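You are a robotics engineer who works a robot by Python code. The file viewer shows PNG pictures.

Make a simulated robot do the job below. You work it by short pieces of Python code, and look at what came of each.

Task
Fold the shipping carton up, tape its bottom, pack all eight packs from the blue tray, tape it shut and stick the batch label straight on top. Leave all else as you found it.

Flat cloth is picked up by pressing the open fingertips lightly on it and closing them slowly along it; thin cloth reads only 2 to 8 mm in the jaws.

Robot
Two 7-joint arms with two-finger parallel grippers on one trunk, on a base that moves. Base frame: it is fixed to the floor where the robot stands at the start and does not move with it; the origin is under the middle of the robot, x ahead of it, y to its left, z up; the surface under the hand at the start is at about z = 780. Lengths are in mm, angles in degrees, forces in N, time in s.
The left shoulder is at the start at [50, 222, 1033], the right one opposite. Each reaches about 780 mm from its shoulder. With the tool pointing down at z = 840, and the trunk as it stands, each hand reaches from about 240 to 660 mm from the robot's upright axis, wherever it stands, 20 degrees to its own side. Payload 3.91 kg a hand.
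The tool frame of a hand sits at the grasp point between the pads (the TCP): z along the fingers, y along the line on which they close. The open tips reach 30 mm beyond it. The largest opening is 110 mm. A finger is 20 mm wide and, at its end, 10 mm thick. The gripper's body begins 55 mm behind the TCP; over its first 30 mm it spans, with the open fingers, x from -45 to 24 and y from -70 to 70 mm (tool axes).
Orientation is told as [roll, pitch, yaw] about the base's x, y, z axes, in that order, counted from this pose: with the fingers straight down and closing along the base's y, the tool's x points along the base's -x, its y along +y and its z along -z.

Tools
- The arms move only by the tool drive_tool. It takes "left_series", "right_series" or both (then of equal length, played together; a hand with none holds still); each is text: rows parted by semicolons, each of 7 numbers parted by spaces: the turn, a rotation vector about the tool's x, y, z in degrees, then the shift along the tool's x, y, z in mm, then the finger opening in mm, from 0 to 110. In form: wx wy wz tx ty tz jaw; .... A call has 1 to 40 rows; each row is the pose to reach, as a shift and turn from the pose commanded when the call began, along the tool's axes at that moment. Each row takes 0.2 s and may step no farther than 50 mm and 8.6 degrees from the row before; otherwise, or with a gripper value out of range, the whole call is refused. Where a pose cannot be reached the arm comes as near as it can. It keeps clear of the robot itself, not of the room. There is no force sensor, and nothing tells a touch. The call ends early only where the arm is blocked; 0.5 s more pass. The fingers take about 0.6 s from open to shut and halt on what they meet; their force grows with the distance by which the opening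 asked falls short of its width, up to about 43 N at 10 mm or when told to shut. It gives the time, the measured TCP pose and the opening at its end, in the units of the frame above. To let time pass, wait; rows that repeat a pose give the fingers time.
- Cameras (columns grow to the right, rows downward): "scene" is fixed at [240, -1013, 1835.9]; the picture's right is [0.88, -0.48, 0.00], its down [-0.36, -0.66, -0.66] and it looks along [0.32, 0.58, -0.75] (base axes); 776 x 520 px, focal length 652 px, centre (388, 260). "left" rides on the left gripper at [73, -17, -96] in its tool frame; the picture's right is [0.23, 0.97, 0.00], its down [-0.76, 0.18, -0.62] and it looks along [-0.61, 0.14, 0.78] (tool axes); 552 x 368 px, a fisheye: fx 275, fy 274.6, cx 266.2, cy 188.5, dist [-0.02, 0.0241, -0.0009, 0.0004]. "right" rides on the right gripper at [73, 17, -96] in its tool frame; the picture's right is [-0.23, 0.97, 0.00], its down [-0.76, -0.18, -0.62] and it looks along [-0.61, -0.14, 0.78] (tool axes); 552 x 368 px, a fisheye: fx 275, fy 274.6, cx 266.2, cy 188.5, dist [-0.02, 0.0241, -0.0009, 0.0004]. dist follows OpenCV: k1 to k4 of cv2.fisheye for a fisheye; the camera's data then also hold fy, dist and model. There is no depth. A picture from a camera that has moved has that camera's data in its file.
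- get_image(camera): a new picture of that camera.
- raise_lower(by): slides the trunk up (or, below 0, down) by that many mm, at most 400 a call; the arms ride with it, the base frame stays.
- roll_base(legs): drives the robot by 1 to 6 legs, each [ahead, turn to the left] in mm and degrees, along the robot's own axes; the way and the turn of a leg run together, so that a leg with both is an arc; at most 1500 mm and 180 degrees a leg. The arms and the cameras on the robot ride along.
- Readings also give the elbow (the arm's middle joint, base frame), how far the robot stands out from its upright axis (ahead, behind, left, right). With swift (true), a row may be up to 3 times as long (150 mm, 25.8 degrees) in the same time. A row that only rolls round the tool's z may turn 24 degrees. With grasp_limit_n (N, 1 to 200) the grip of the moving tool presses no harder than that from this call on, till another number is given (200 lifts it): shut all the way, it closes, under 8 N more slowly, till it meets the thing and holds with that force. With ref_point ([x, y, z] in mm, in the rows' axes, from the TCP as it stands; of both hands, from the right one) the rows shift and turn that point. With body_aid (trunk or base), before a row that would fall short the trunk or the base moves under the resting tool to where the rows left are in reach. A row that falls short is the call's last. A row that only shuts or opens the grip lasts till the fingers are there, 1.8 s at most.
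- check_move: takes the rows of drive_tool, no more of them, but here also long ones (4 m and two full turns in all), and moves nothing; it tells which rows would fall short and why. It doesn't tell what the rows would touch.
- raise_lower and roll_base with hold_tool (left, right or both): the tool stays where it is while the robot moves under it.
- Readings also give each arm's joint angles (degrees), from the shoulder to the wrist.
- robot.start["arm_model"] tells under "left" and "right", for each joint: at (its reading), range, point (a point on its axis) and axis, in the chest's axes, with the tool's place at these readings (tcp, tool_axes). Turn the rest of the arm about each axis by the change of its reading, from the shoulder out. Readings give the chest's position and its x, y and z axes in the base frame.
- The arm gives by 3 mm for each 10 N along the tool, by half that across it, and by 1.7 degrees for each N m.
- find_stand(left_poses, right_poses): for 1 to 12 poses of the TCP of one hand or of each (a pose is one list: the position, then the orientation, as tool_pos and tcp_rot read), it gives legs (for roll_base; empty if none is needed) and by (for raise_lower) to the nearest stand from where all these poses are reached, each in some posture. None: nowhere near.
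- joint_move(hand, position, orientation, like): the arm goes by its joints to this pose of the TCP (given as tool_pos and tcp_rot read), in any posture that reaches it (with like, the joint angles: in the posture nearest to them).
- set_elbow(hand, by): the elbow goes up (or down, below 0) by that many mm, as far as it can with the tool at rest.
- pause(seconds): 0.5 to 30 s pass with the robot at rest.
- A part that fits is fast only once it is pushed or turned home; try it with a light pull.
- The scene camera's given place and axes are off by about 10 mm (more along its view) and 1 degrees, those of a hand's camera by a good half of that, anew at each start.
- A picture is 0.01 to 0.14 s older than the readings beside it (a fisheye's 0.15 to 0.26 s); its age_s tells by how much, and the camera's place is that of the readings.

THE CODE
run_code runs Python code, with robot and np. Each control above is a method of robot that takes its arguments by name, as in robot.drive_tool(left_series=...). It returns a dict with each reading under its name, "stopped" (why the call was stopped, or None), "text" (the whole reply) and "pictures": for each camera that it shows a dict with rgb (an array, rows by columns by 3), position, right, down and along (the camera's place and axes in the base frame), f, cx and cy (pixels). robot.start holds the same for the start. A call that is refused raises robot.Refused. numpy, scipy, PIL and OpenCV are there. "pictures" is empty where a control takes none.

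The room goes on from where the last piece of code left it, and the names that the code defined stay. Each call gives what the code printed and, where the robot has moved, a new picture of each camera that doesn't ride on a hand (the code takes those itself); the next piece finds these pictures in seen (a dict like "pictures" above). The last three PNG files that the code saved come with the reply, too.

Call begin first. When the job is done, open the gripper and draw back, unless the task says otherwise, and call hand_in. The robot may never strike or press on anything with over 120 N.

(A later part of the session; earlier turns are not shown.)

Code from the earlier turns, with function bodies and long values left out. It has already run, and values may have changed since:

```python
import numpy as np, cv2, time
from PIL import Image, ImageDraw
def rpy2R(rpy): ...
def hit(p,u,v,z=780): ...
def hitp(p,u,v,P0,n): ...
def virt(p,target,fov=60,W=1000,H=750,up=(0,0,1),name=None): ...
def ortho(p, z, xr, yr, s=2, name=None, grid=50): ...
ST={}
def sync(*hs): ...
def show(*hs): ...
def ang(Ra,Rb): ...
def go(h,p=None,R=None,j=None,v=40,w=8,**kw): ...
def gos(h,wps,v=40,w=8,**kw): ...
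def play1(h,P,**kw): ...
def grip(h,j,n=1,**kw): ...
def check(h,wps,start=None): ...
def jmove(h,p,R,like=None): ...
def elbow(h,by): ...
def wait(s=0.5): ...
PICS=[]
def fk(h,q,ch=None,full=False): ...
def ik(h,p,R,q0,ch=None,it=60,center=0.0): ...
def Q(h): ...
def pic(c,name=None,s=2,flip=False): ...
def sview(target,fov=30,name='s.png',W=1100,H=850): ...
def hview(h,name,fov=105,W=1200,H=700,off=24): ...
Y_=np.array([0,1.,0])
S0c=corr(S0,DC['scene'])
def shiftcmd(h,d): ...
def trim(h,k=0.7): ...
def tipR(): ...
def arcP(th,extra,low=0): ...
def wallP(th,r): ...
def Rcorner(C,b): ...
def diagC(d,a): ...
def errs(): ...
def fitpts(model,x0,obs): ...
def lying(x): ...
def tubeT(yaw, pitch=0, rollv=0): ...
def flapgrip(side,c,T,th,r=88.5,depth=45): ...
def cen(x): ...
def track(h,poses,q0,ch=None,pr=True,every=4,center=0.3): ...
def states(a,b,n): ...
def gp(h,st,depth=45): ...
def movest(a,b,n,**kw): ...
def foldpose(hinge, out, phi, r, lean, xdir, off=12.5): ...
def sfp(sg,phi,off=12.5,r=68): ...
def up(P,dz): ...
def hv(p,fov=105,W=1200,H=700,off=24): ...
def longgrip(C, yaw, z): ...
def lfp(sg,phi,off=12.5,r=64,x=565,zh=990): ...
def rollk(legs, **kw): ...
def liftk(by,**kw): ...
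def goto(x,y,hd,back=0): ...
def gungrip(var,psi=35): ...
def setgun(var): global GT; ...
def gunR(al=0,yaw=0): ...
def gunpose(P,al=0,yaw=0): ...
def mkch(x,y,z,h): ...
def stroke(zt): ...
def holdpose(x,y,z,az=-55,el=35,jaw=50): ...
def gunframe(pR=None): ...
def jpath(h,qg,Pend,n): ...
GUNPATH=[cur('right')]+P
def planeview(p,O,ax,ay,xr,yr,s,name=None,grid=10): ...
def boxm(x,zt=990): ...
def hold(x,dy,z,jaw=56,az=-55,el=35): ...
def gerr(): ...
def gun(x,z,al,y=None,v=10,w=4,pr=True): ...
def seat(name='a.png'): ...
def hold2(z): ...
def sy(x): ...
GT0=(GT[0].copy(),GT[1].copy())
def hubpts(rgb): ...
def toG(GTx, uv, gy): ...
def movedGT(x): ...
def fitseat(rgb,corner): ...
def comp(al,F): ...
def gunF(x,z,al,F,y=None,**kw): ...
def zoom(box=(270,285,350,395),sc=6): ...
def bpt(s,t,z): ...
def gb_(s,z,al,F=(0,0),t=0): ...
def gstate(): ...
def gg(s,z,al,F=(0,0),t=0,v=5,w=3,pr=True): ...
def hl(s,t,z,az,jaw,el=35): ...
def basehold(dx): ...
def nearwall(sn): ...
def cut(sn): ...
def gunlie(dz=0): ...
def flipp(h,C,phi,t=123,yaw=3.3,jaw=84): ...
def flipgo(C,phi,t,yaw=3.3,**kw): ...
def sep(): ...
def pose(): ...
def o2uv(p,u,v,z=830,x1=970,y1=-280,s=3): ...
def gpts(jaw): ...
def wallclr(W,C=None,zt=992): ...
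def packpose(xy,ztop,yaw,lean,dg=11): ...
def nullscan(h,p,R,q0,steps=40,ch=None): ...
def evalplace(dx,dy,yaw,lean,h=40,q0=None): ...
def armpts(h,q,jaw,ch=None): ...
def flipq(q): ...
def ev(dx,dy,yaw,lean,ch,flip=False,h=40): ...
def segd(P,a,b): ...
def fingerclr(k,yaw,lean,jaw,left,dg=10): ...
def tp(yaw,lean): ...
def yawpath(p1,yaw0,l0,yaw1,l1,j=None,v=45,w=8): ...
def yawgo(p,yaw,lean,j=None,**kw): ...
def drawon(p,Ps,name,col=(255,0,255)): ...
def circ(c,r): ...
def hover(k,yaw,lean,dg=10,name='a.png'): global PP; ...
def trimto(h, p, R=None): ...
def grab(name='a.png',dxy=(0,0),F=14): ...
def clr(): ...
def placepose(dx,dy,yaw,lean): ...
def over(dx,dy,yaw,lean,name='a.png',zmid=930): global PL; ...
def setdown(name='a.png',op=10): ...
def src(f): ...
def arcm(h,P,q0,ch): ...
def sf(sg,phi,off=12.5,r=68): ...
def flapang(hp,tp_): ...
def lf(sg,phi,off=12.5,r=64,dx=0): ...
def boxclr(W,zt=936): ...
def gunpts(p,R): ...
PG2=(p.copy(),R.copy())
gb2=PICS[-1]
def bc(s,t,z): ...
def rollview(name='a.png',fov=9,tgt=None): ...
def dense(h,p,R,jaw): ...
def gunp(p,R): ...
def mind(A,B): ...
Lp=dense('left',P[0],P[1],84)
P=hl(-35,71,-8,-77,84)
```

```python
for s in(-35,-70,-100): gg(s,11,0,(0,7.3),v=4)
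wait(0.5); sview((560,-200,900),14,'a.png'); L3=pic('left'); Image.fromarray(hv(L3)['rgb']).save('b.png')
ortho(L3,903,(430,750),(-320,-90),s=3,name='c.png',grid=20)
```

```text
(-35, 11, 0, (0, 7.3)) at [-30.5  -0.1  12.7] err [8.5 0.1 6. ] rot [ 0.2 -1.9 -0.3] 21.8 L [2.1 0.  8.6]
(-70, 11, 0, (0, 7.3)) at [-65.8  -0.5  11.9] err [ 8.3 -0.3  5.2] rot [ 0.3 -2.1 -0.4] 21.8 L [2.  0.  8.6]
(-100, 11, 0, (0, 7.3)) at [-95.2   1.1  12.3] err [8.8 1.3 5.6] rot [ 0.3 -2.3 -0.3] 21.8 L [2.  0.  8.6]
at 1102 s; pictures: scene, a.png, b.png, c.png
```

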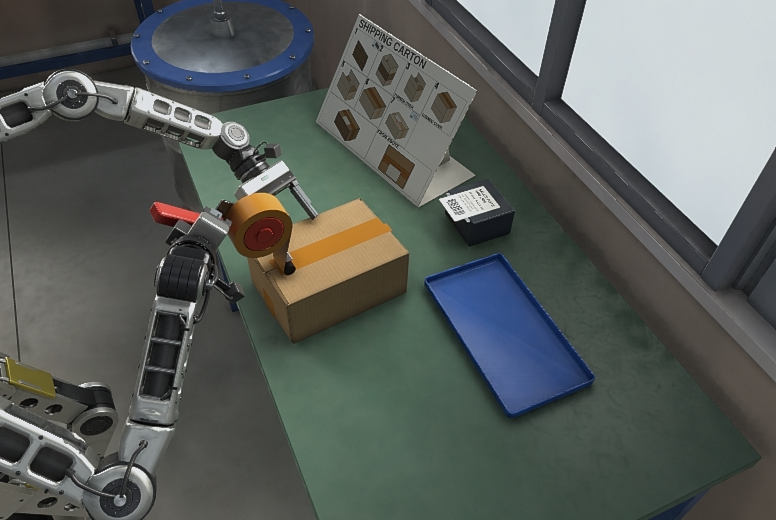

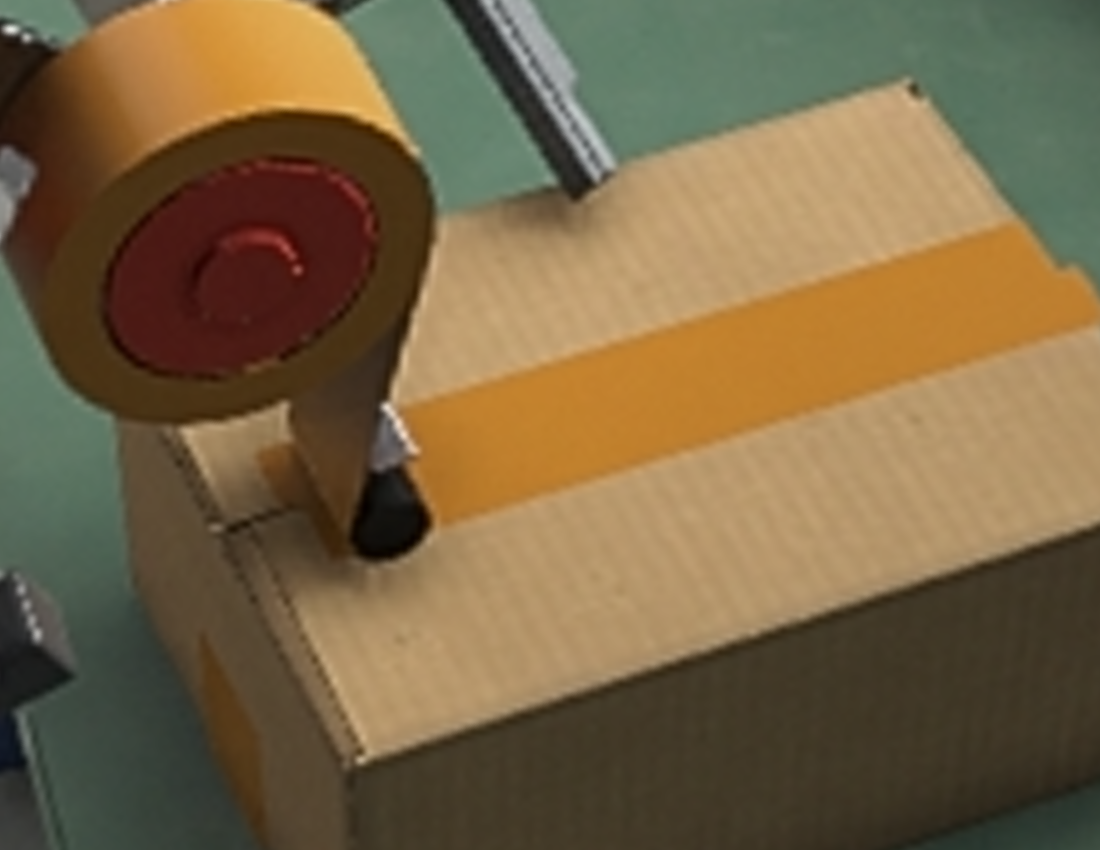

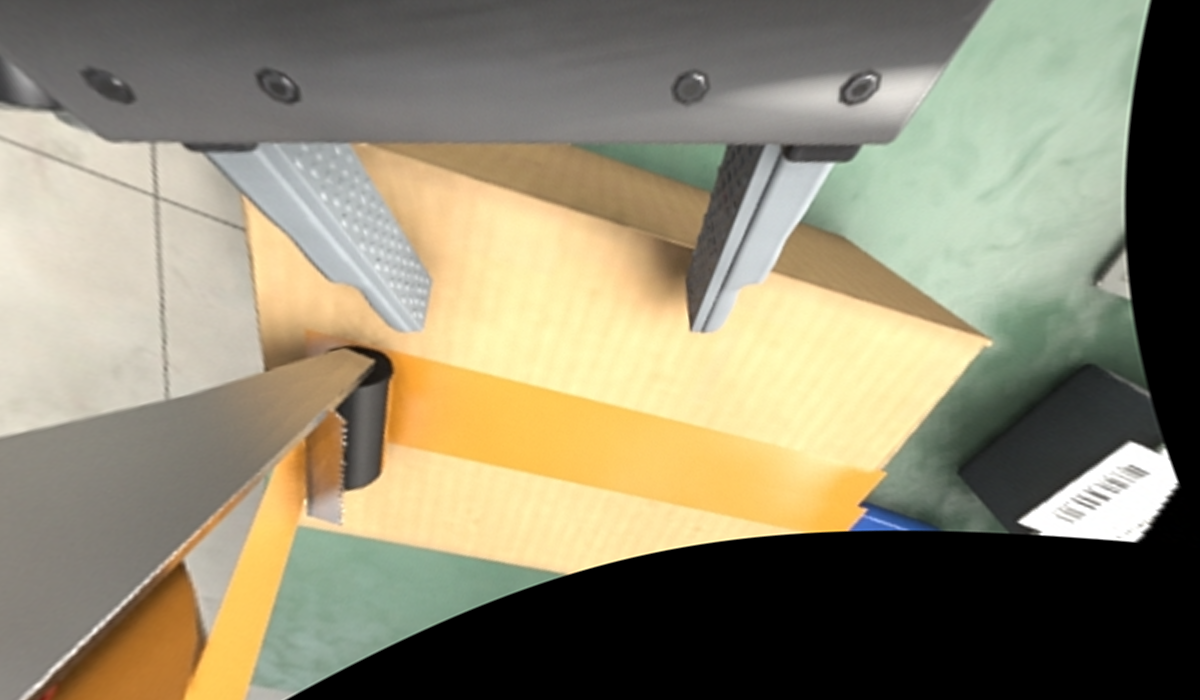

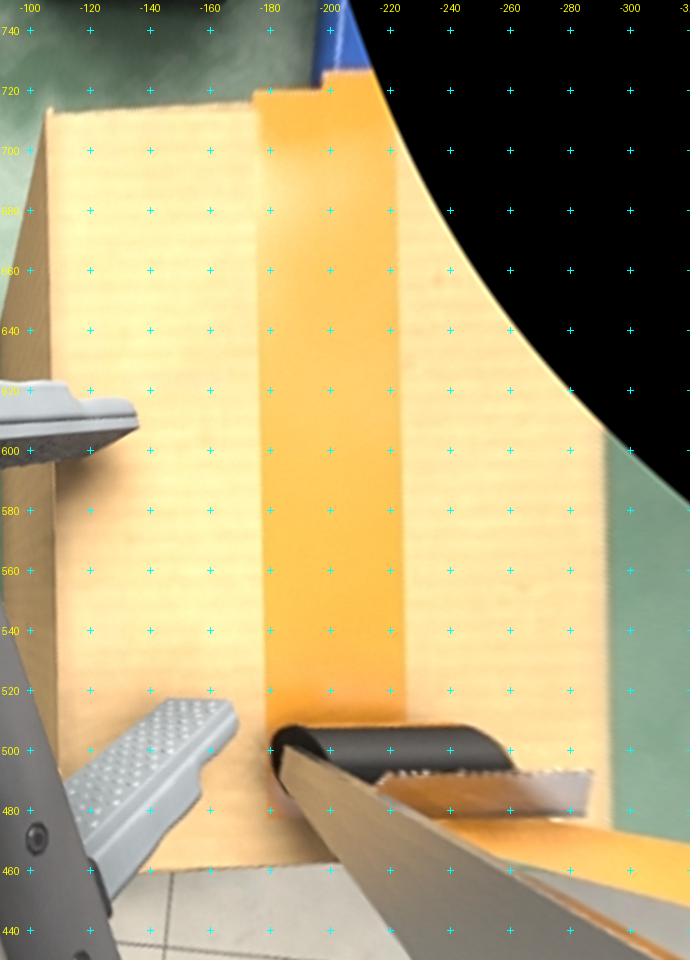

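```python
Ssc=[p for p in PICS if p['cam']=='scene'][-1]; v=virt(Ssc,(560,-200,900),14,1100,850)
g=gunframe()[0]; print('model',g)
print('scene roller end',hitp(v,391,521,[0,-229,0],Y_), hit(v,391,521,914.7))
print('near-right corner',hit(v,345,770,901),'left flap corner at seam',hit(v,222,531,903),'right flap corner',hit(v,250,528,903))
vl=hv(L3); print('left cam roller end',hit(vl,362,368,914.7), 'flap edge',hit(vl,263,365,903))
gn=pic('right'); a=np.hstack([gb2['rgb'][:230,60:340],gn['rgb'][:230,60:340]]); Image.fromarray(a).resize((1400,575),Image.BICUBIC).save('a.png')
try: gt=fitseat(gn['rgb'],(208,159)); print(gt[0],ang(gt[1],GT0[1]))
except Exception as e: print(e)
```

```text
model [ 495.8 -203.5  915.3]
scene roller end [ 501.3 -229.   913.2] [ 500.9 -230.3  914.7]
near-right corner [ 462.8 -297.7  901. ] left flap corner at seam [ 459.  -206.6  903. ] right flap corner [ 466.6 -208.4  903. ]
left cam roller end [ 501.8 -180.3  914.7] flap edge [ 462.3 -200.4  903. ]
seat [-0.5  0.1 -0.4] res 1.6020843457886969
[114.5   5.1 163.2] 0.37554687195815334
at 1102 s; pictures: a.png
```

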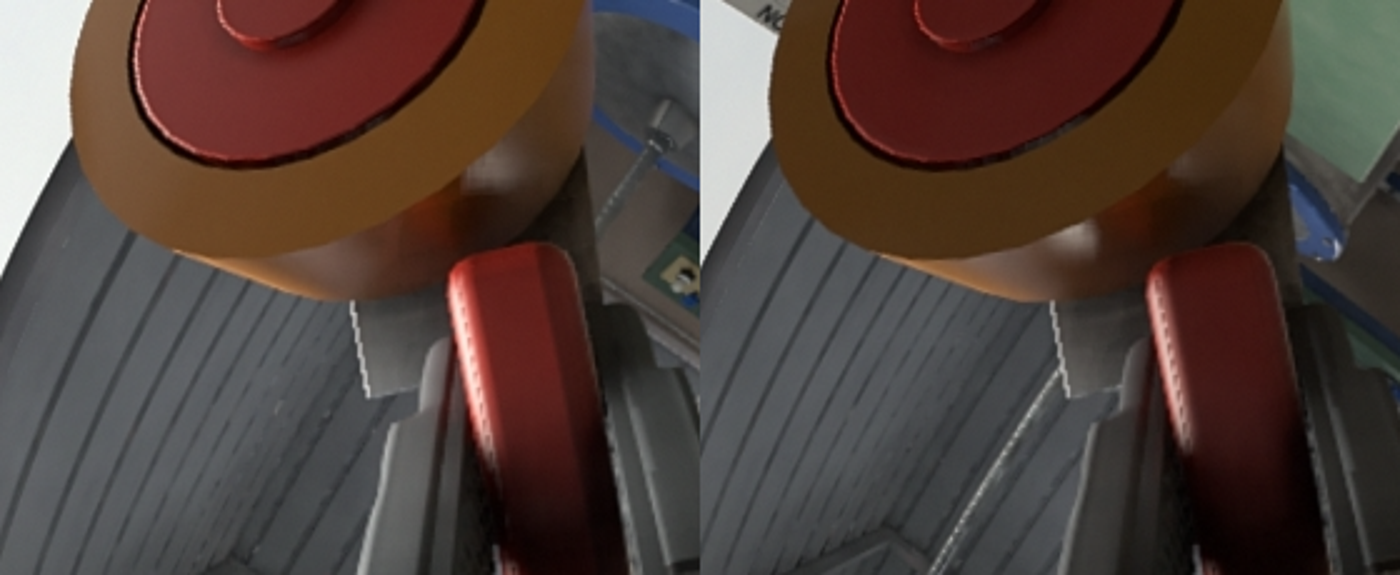

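```python
GT=(GT0[0]-gunR(10).T@[5,-1.2,0],GT0[1]); print(gstate())
gg(-112,11,5,(0,7),v=4,w=2)
sn=-131
gg(sn+3,11,10,(0,6),v=4,w=2); gg(sn-6,10,10,(-1,1),v=3)
wait(0.5); hview('left','b.png'); rollview('a.png',10)
```

```text
(array([-90.3,  -0.1,  11.6]), array([8.8, 1.3, 5.8]), array([ 0.3, -2.3, -0.3]))
(-112, 11, 5, (0, 7)) at [-105.8   -0.4   11.4] err [10.4 -0.2  5.5] rot [ 0.1 -2.4 -0.2] 21.8 L [2.  0.  8.6]
(-128, 11, 10, (0, 6)) at [-123.2   -0.1   11.2] err [8.4 0.1 5.2] rot [ 0.2 -2.2 -0.1] 21.8 L [ 2.  -0.1  8.6]
(-137, 10, 10, (-1, 1)) at [-130.2    2.4   12.1] err [6.6 2.5 2.3] rot [ 0.2 -1.1 -0. ] 21.8 L [ 2.1 -0.1  8.6]
at 1108 s; pictures: scene, b.png, a.png
```

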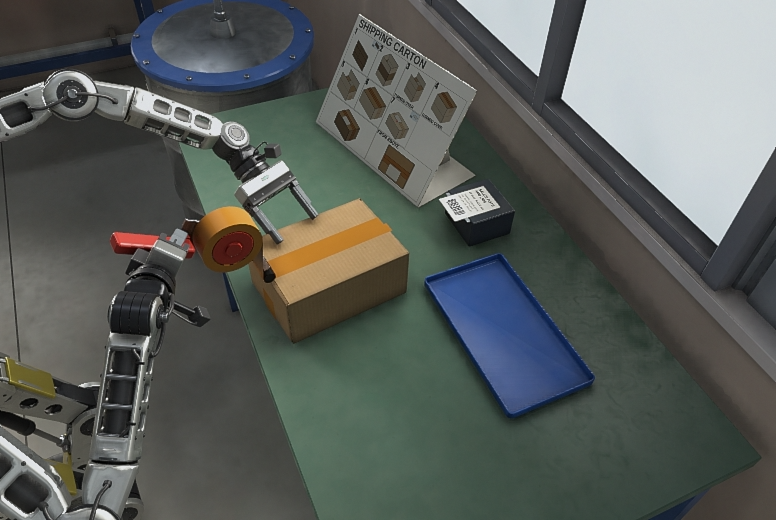

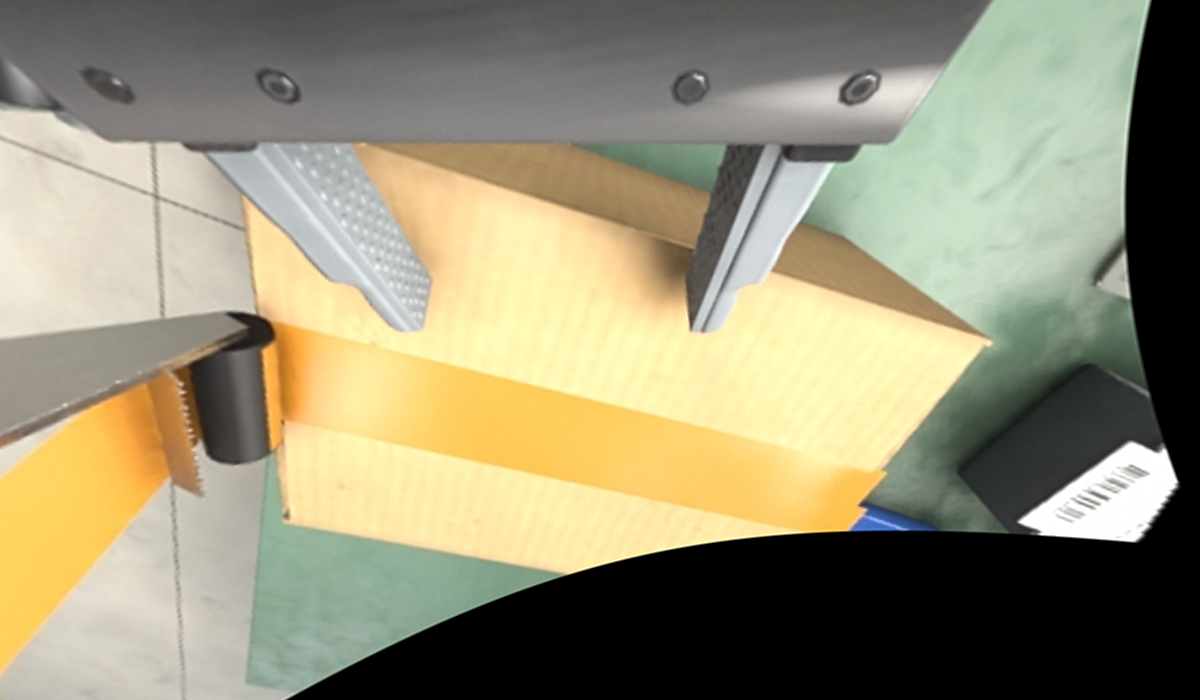

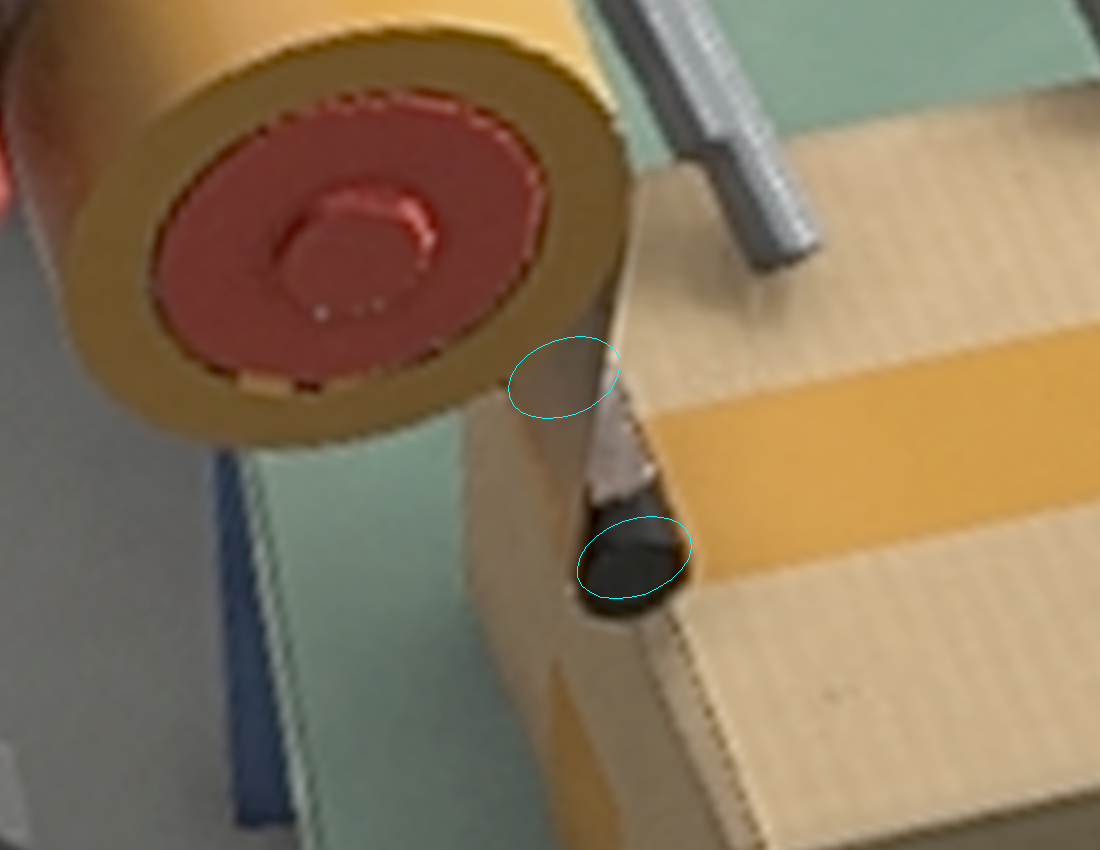

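```python
gg(sn-14,6,10,v=3); gg(sn-17,-3,10,v=3)
assert gstate()[0][2]<3
gg(sn-14,-7,10,(-1,0),v=2)
gg(sn-11.7,-9,10,(-4.5,0),v=2); assert gstate()[0][2]<-3
wait(0.5); rollview('a.png',10)
```

```text
(-145, 6, 10, (0, 0)) at [-142.2    1.7    2.3] err [ 2.8  1.7 -3.7] rot [ 0.2  0.  -0.1] 21.8 L [ 2.3 -0.2  8.6]
(-148, -3, 10, (0, 0)) at [-144.5    1.    -6.3] err [ 3.4  1.1 -3.3] rot [ 0.1  0.2 -0. ] 21.8 L [ 2.3 -0.2  8.6]
(-145, -7, 10, (-1, 0)) at [-143.5    1.1  -10.5] err [ 0.7  1.1 -4.1] rot [0.2 1.1 0.1] 21.8 L [ 2.2 -0.1  8.6]
(-142.7, -9, 10, (-4.5, 0)) at [-140.5    0.9  -11.4] err [-1.3  0.8 -5.1] rot [0.1 1.4 0.1] 21.8 L [ 2.2 -0.1  8.6]
at 1112 s; pictures: scene, a.png
```

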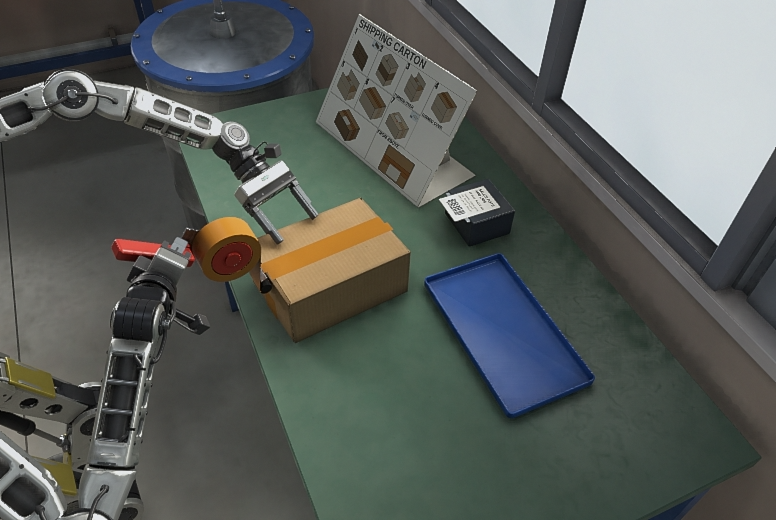

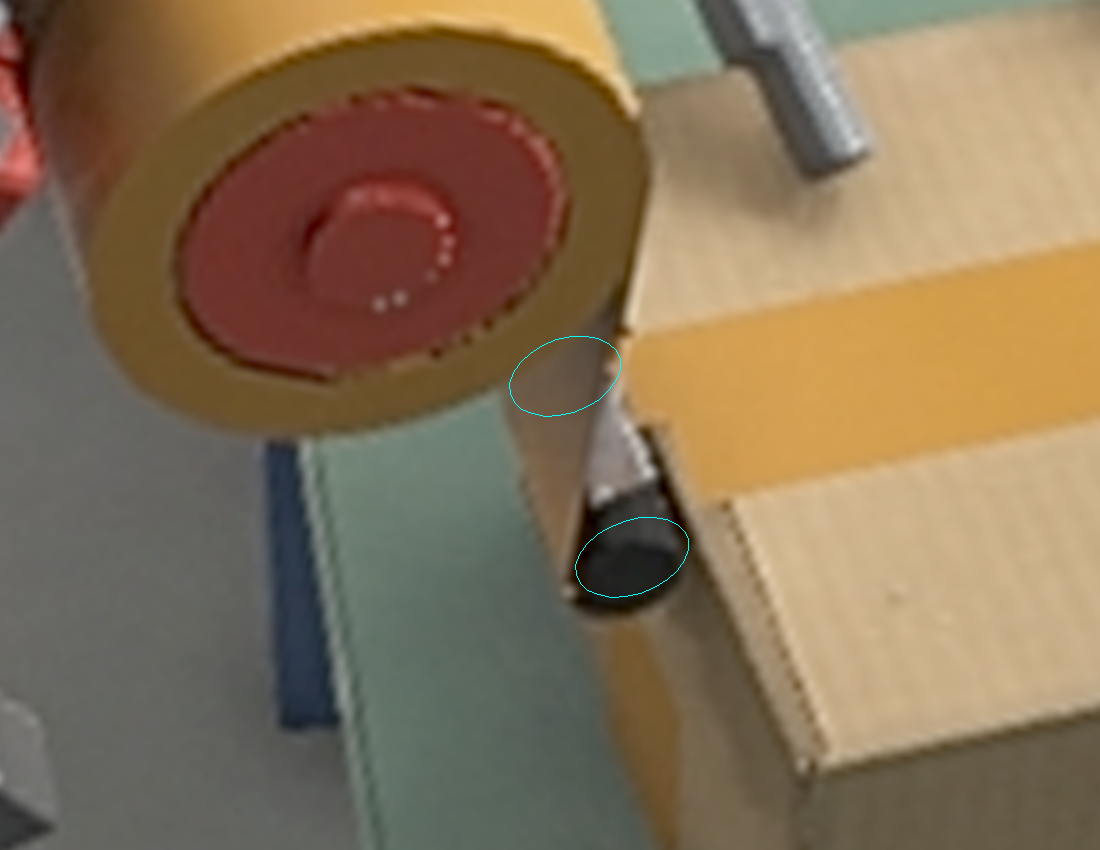

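```python
gg(sn-11.7,-32,10,(-4.5,0),v=3); gg(sn-11.7,-56,10,(-4.5,0),v=3)
wait(0.5); rollview('a.png',10); hview('left','b.png')
```

```text
(-142.7, -32, 10, (-4.5, 0)) at [-140.4    2.4  -34.6] err [-1.3  2.4 -5.4] rot [0.3 1.5 0.2] 21.8 L [ 2.1 -0.1  8.6]
(-142.7, -56, 10, (-4.5, 0)) at [-140.4    2.3  -59.6] err [-1.3  2.3 -6.4] rot [0.2 1.3 0.2] 21.8 L [ 2.1 -0.1  8.6]
at 1116 s; pictures: scene, a.png, b.png
```

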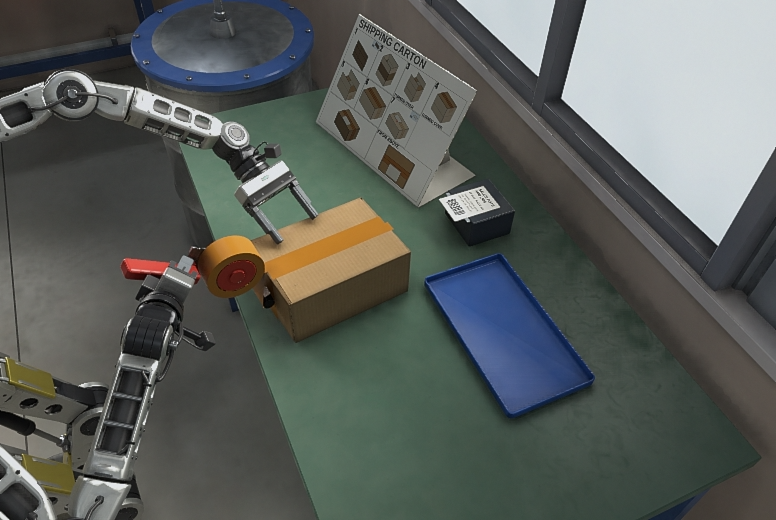

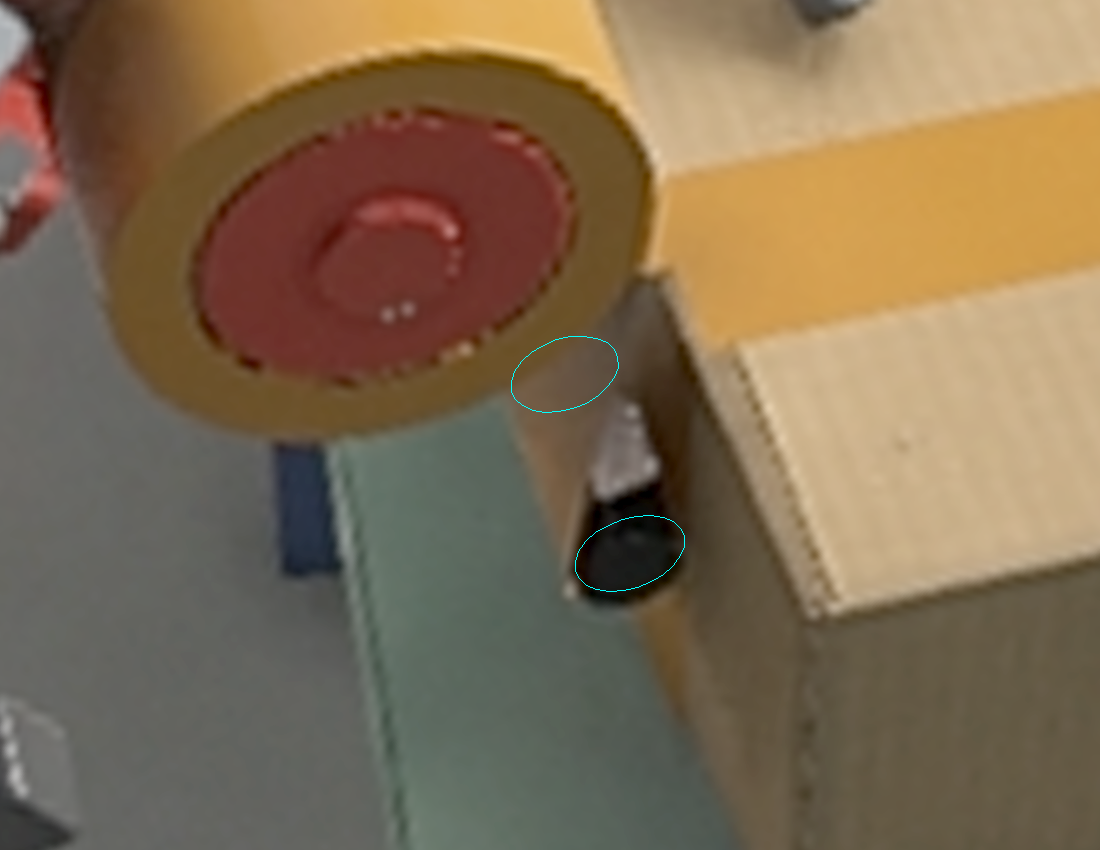

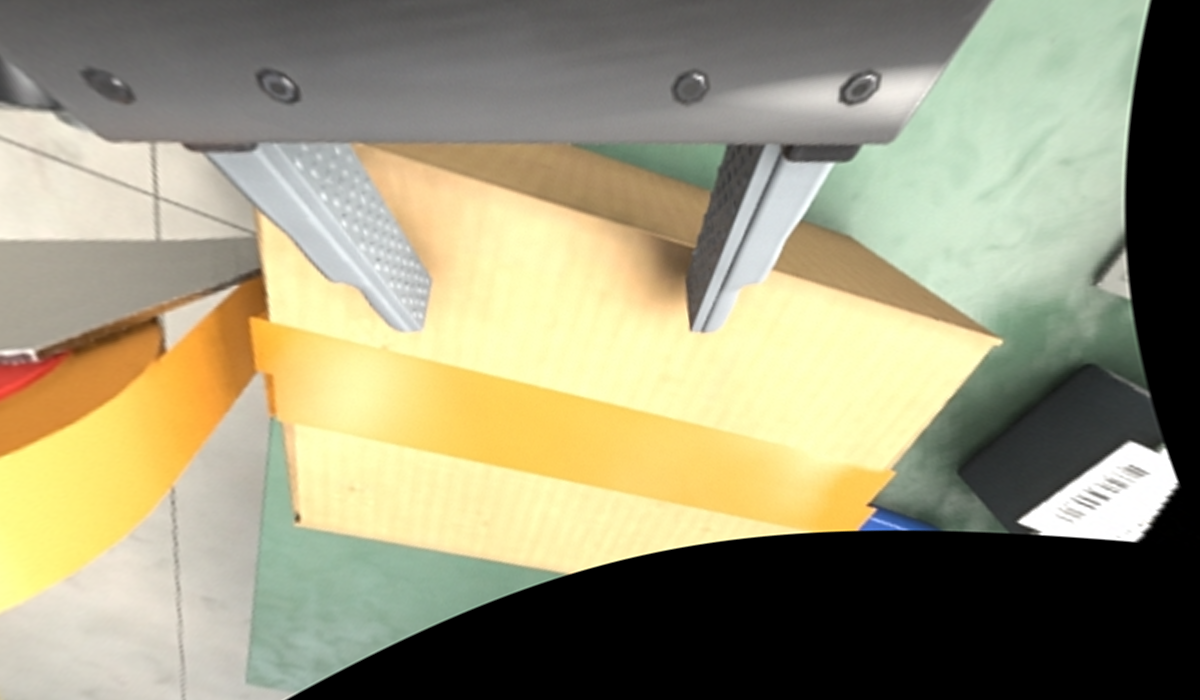

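```python
shiftcmd('right',(2.5,0,-3.3))
cut(-128.7)
gg(-195,-40,5,v=10); wait(0.6)
rollview('a.png',13,tgt=(450,-205,860))
```

```text
(-140.2, -58, 0, (-3, 0)) at [-140.2    0.9  -57.1] err [-3.   0.8 -0.9] rot [ 0.   1.3 -0.1] 21.8 L [ 2.2 -0.2  8.6]
(-144.3, -57, -10, (-3, 0)) at [-144.5    1.1  -54.9] err [-3.8  1.1  0.6] rot [ 0.1  1.1 -0.1] 21.8 L [ 2.1 -0.2  8.6]
(-148.2, -55, -20, (-2.5, 0)) at [-148.8    1.2  -51.1] err [-4.   1.1  3.1] rot [0.1 0.9 0. ] 21.8 L [1.8 0.3 8.6]
(-156.7, -52, -15, (0, 0)) at [-151.8    1.   -48. ] err [4.9 1.1 4. ] rot [ 0.2 -1.  -0.2] 21.8 L [3.2 0.4 8.3]
(-173.7, -50, -5, (0, 0)) at [-170.1    0.4  -46.7] err [3.6 0.5 3.3] rot [ 0.1 -1.1 -0.3] 21.8 L [3.1 0.5 8.3]
(-195, -40, 5, (0, 0)) at [-189.9    1.5  -34.6] err [5.1 1.6 5.4] rot [ 0.3 -1.2  0.1] 21.8 L [3.1 0.5 8.3]
at 1133 s; pictures: scene, a.png
```

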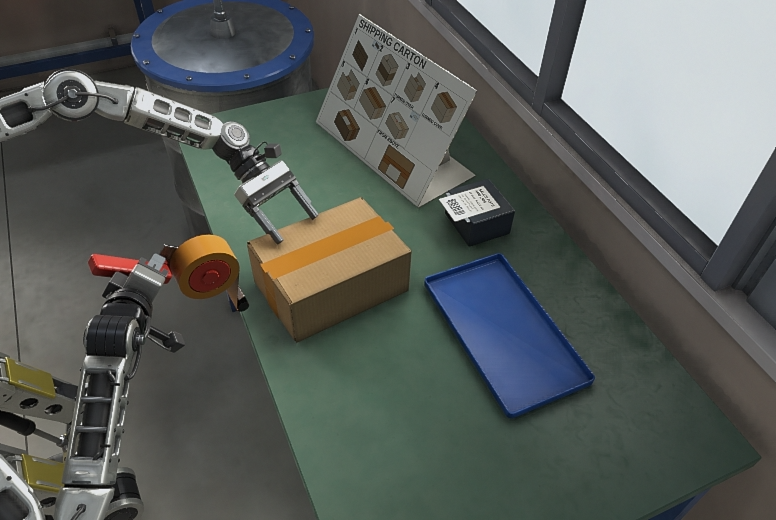

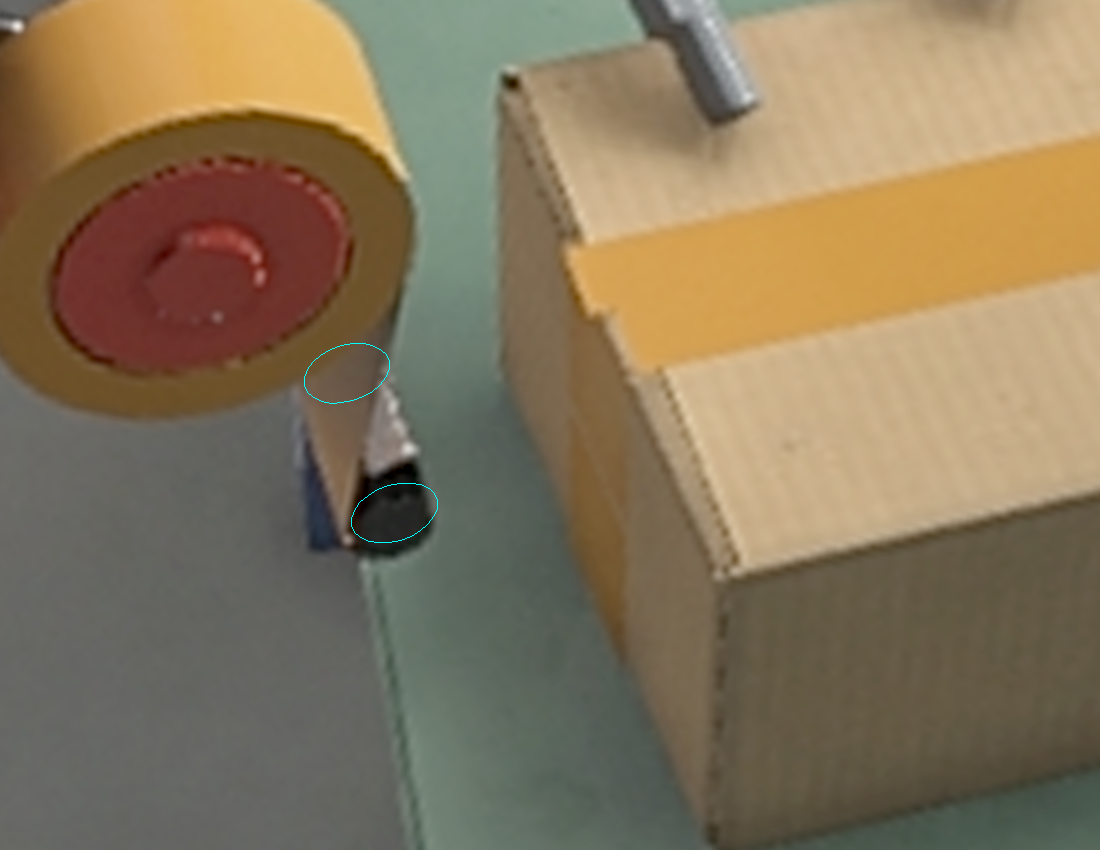

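```python
L4=pic('left'); virt(L4,gunframe()[0]+[15,0,0],50,1100,800,name='b.png')
gg(-205,-20,5,v=5); gg(-195,-10,5,v=5); gg(-185,-20,5,v=5)
wait(0.5); L5=pic('left'); virt(L5,gunframe()[0]+[15,0,0],50,1100,800,name='c.png')
```

```text
(-205, -20, 5, (0, 0)) at [-201.3    1.3  -15.8] err [3.7 1.4 4.2] rot [ 0.5 -1.1 -0.5] 21.8 L [3.1 0.5 8.3]
(-195, -10, 5, (0, 0)) at [-190.4    0.4   -6. ] err [4.6 0.5 4. ] rot [ 0.5 -1.1 -0.5] 21.8 L [3.1 0.5 8.3]
(-185, -20, 5, (0, 0)) at [-181.     0.4  -15.7] err [4.  0.5 4.3] rot [ 0.5 -1.1 -0.4] 21.8 L [3.1 0.5 8.3]
at 1136 s; pictures: scene, b.png, c.png
```

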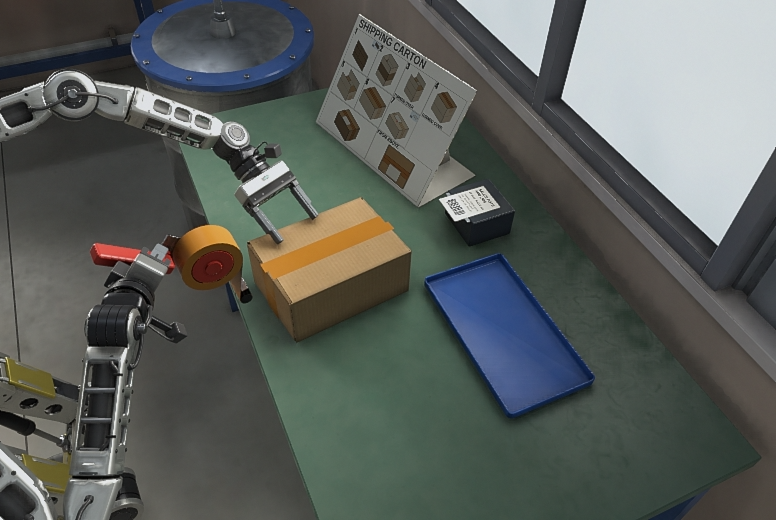

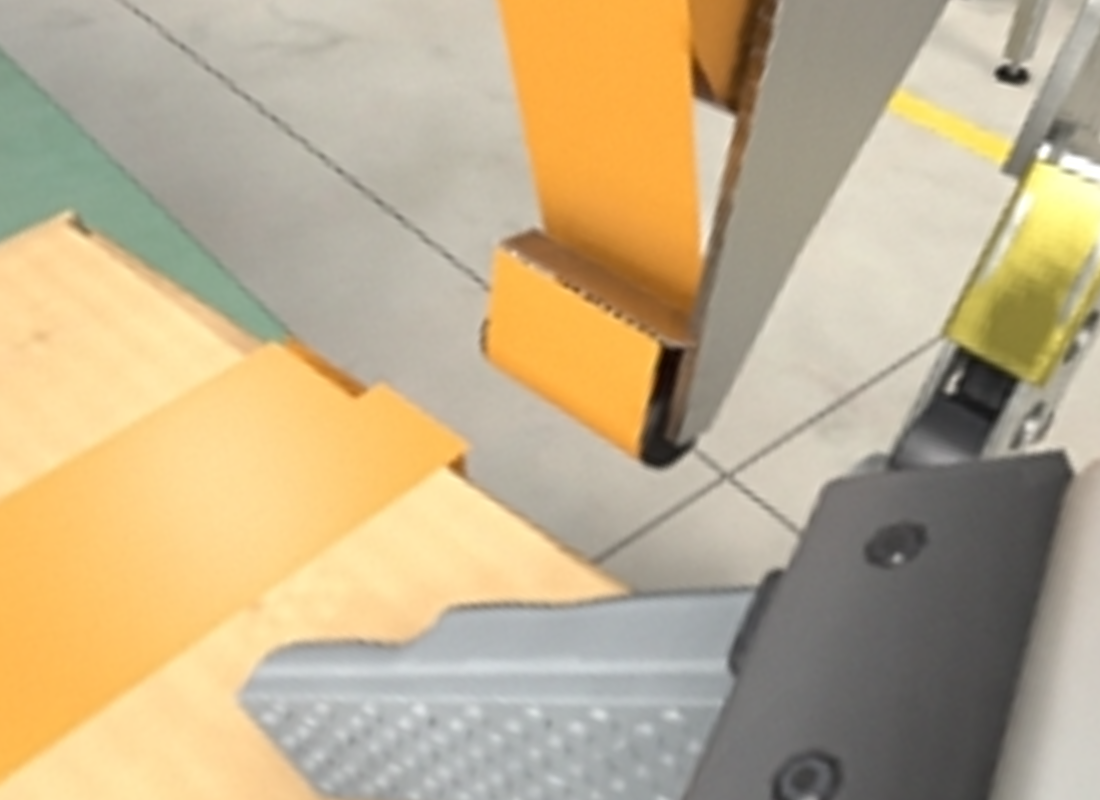

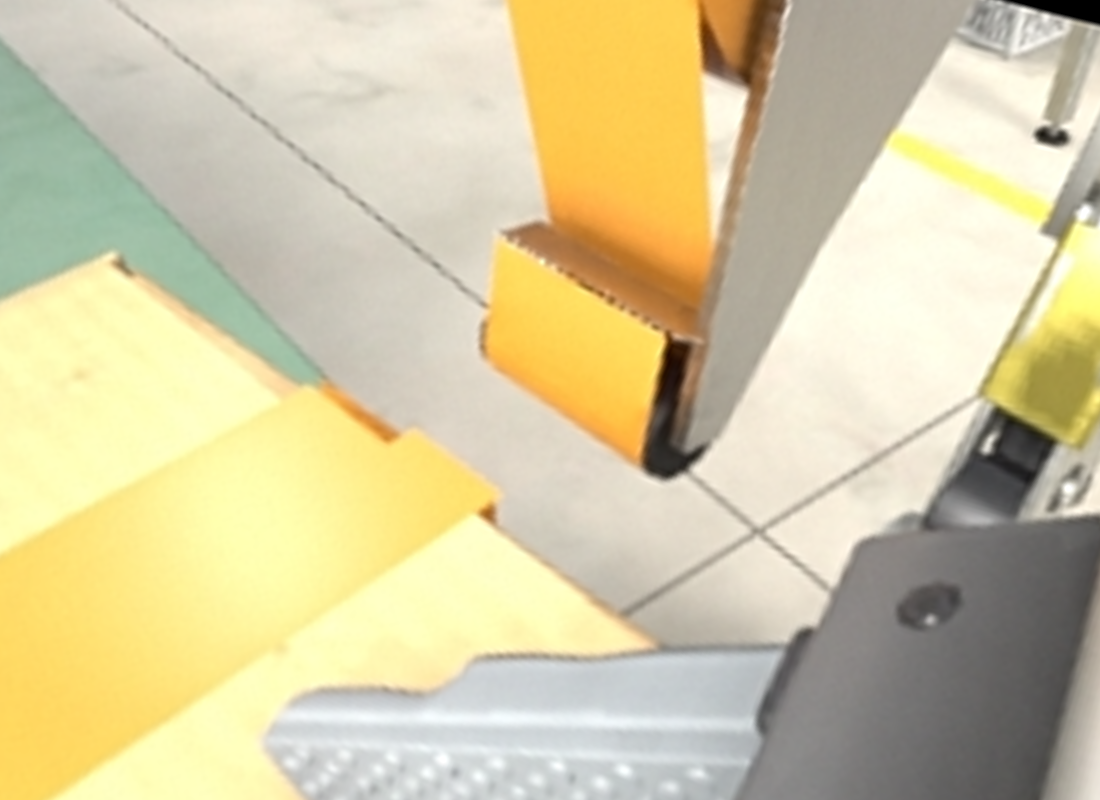

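```python
GT=GT0
go('left',*hl(-35,71,10,-73,84),v=5,quiet=True); go('left',*hl(-45,90,110,-73,84),v=25)
sync('right'); go('right',*gunpose((420,-204,1070),0,0),v=35)
wait(0.5); sview((590,-205,880),18,'a.png')
sync('left'); p,R,j=holdpose(290,160,1130,-55,35,56)
jmove('left',p,rpy2R((0,0,-20)),like=[90,70,-75,110,95,-95,50])
```

```text
L p [ 539.4  -95.7 1039.1] rpy [  0.2  55.1 108.5] w 84.0 err [ 1.3 -0.   0.7] [-0.1  0.1  0. ] q [ 115   14 -148   59 -155  -44   90] elb [ 232  140 1251]
R p [ 303.5 -207.5 1233.9] rpy [-60.2 -35.3 135.4] w 21.8 err [-2.2  2.   1. ] [-0.1  0.2  0.2] q [ 72  37 -28 121  89 -76 -39] elb [ 182 -539 1084]
L p [ 280.   176.1 1155.9] rpy [ -0.3  -0.1 -20.1] w 84.0 err [0. 0. 0.] [0. 0. 0.] q [ 122   67  -88  105  112 -115   25] elb [  87  345 1215]
at 1148 s; pictures: scene, a.png
```

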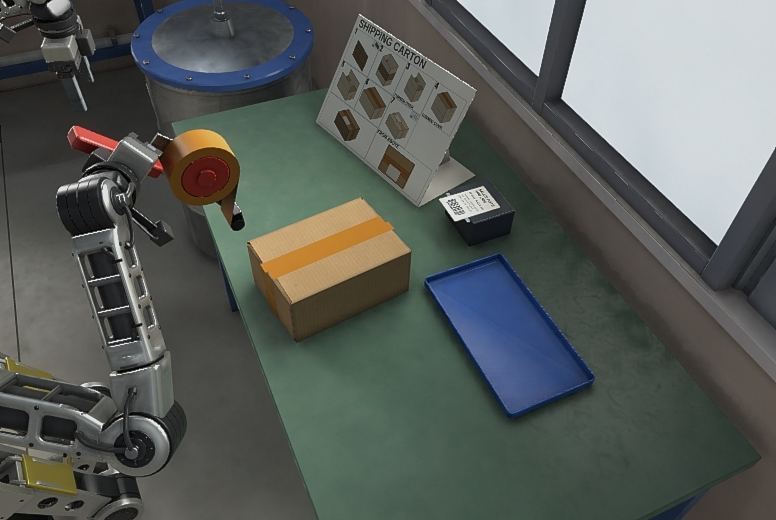

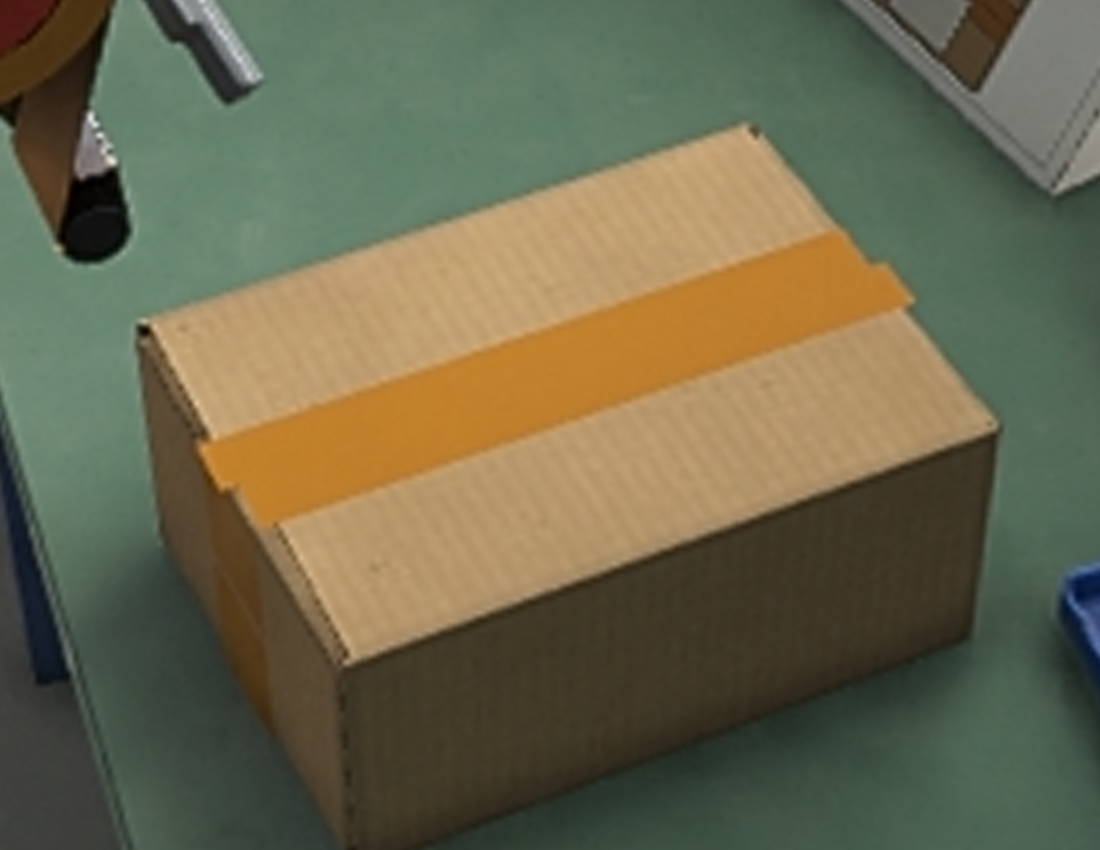

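```python
go('left',(240,270,1120),(0,-10,0),quiet=True)
liftk(1168-ST['chest position'][2])
goto(55,95,0); rollk([[125-pose()[0],0]]); print(ST['chest position'])
sync('right'); off=np.array([15,40,100.])
go('right',GUNPATH[-1][0]+off,GUNPATH[-1][1],v=35)
play1('right',[(p+off,R,0) for p,R,j in GUNPATH[::-1]]); wait(0.5)
seat('a.png')
```

```text
None [-94.0, -136.5, 1169.7] [-412.0, 70.0] []
[[  0.  59.]
 [275.   0.]
 [  0. -58.]]
None [61.5, 87.4, -1.7] [432.0, 293.0, 579.0, 463.0] []
None [122.0, 85.7, -1.7] [432.0, 293.0, 579.0, 463.0] []
[122.4, 87.1, 1169.0]
R p [ 588.1    4.6 1264.9] rpy [-60.7 -35.2 135.5] w 21.8 err [-2.6  0.1  2. ] [ 0.1 -0.2 -0. ] q [ 73  33 -29 106  89 -76 -52] elb [ 412 -298 1112]
R p [ 602.3   39.5 1180.5] rpy [ -0.1  35.  -86.2] w 21.8 err [-2.7 -0.5  0.5] [-0.   0.1  0.2] q [  86   20  -48   79   99 -100  147] elb [ 450 -232 1162]
at 1168 s; pictures: scene, a.png
```

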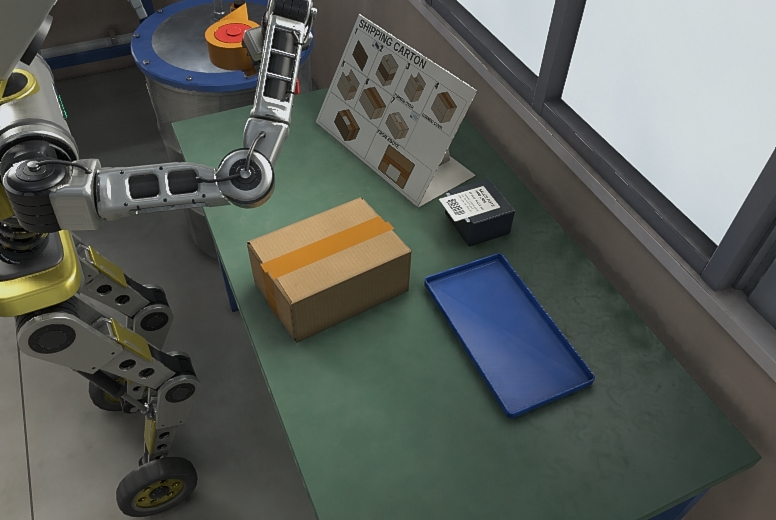

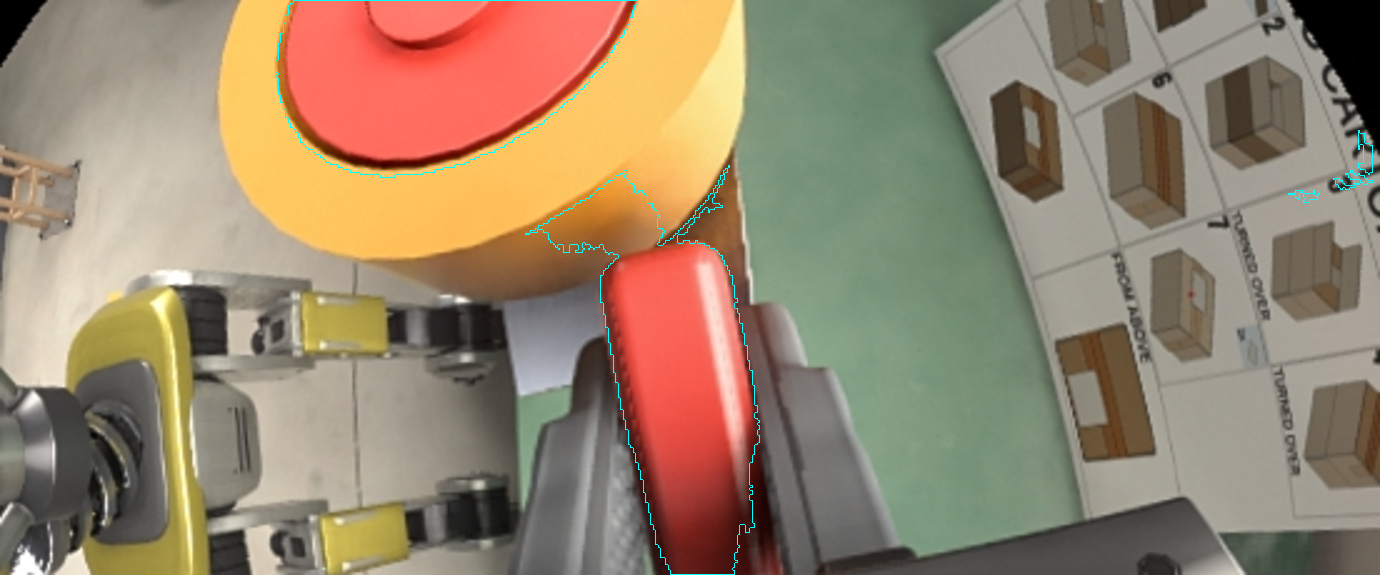

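```python
sync('right'); p0,R0g=PG2
go('right',p0+[0,-10,130],R0g,v=35)
def predclr(p,R):
    q,e=ik('right',p,R,Q('right')); return boxclr(armpts('right',q,22)[1],905),np.round(q)
print(predclr(p0,R0g))
if predclr(p0,R0g)[0]<35: elbow('right',45); print(predclr(p0,R0g))
trim('right'); go('right',p0+[0,0,25],R0g,v=20); wait(0.5); print(predclr(p0,R0g)); show('right')
```

```text
R p [650.9 132.8 944.3] rpy [  0.   35.1 -86.6] w 21.8 err [0.1 0.  1.2] [ 0.2  0.1 -0.3] q [ 67   8 -61  63  84 -77 131] elb [ 443 -165 1057]
(np.float64(53.88449730379165), array([ 58.,   0., -64.,  45.,  81., -65., 115.]))
R p [650.5 142.1 835.7] rpy [  0.   34.5 -86.5] w 21.8 err [-0.3 -0.7 -2.4] [-0.4  0.1 -0.2] q [ 59   2 -65  50  81 -67 119] elb [ 427 -134 1022]
(np.float64(55.86730967431549), array([ 58.,  -0., -65.,  44.,  82., -65., 115.]))
R p [650.4 141.9 835.7] rpy [  0.   34.5 -86.5] w 21.8 err [-0.4 -0.9 -2.4] [-0.4  0.1 -0.2] q [ 59   2 -65  50  81 -67 119] elb [ 427 -134 1022]
at 1172 s; pictures: scene
```

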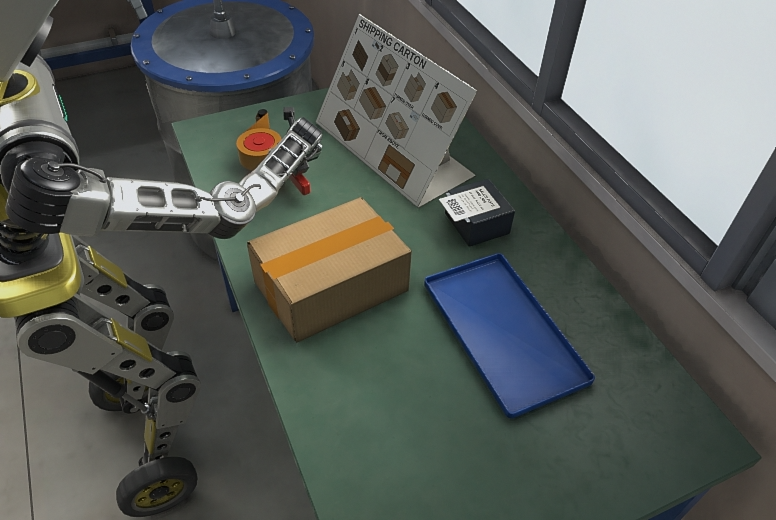

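```python
trim('right',0.7)
go('right',p0+[0,0,5],R0g,v=6,quiet=True); go('right',p0+[0,0,0.3],R0g,v=2); wait(0.5)
grip('right',54,3); 
go('right',p0-30*R0g[:,2]+[0,0,15],v=12,quiet=True); go('right',p0+[-20,-50,200],v=35); wait(0.5)
Sg=pic('scene'); a=np.hstack([ortho(S0c,820,(540,740),(40,380),s=2,grid=20),ortho(Sg,820,(540,740),(40,380),s=2,grid=20)]); Image.fromarray(a).save('c.png')
hview('right','a.png')
```

```text
R p [651.7 143.2 815.5] rpy [  0.2  34.9 -86.1] w 21.8 err [0.9 0.4 2.1] [ 0.  -0.1  0. ] q [ 58   0 -64  44  82 -65 115] elb [ 424 -126 1019]
R p [651.7 143.4 815.6] rpy [  0.1  34.9 -86.1] w 53.8 err [0.9 0.6 2.2] [-0.  -0.   0.1] q [ 58   0 -64  44  82 -65 115] elb [ 424 -126 1019]
R p [ 631.4   92.3 1014.6] rpy [  0.2  34.9 -86.1] w 53.8 err [ 0.6 -0.5  1.5] [ 0.  -0.1  0. ] q [ 70  16 -57  76  87 -85 138] elb [ 441 -207 1082]
at 1180 s; pictures: scene, c.png, a.png
```

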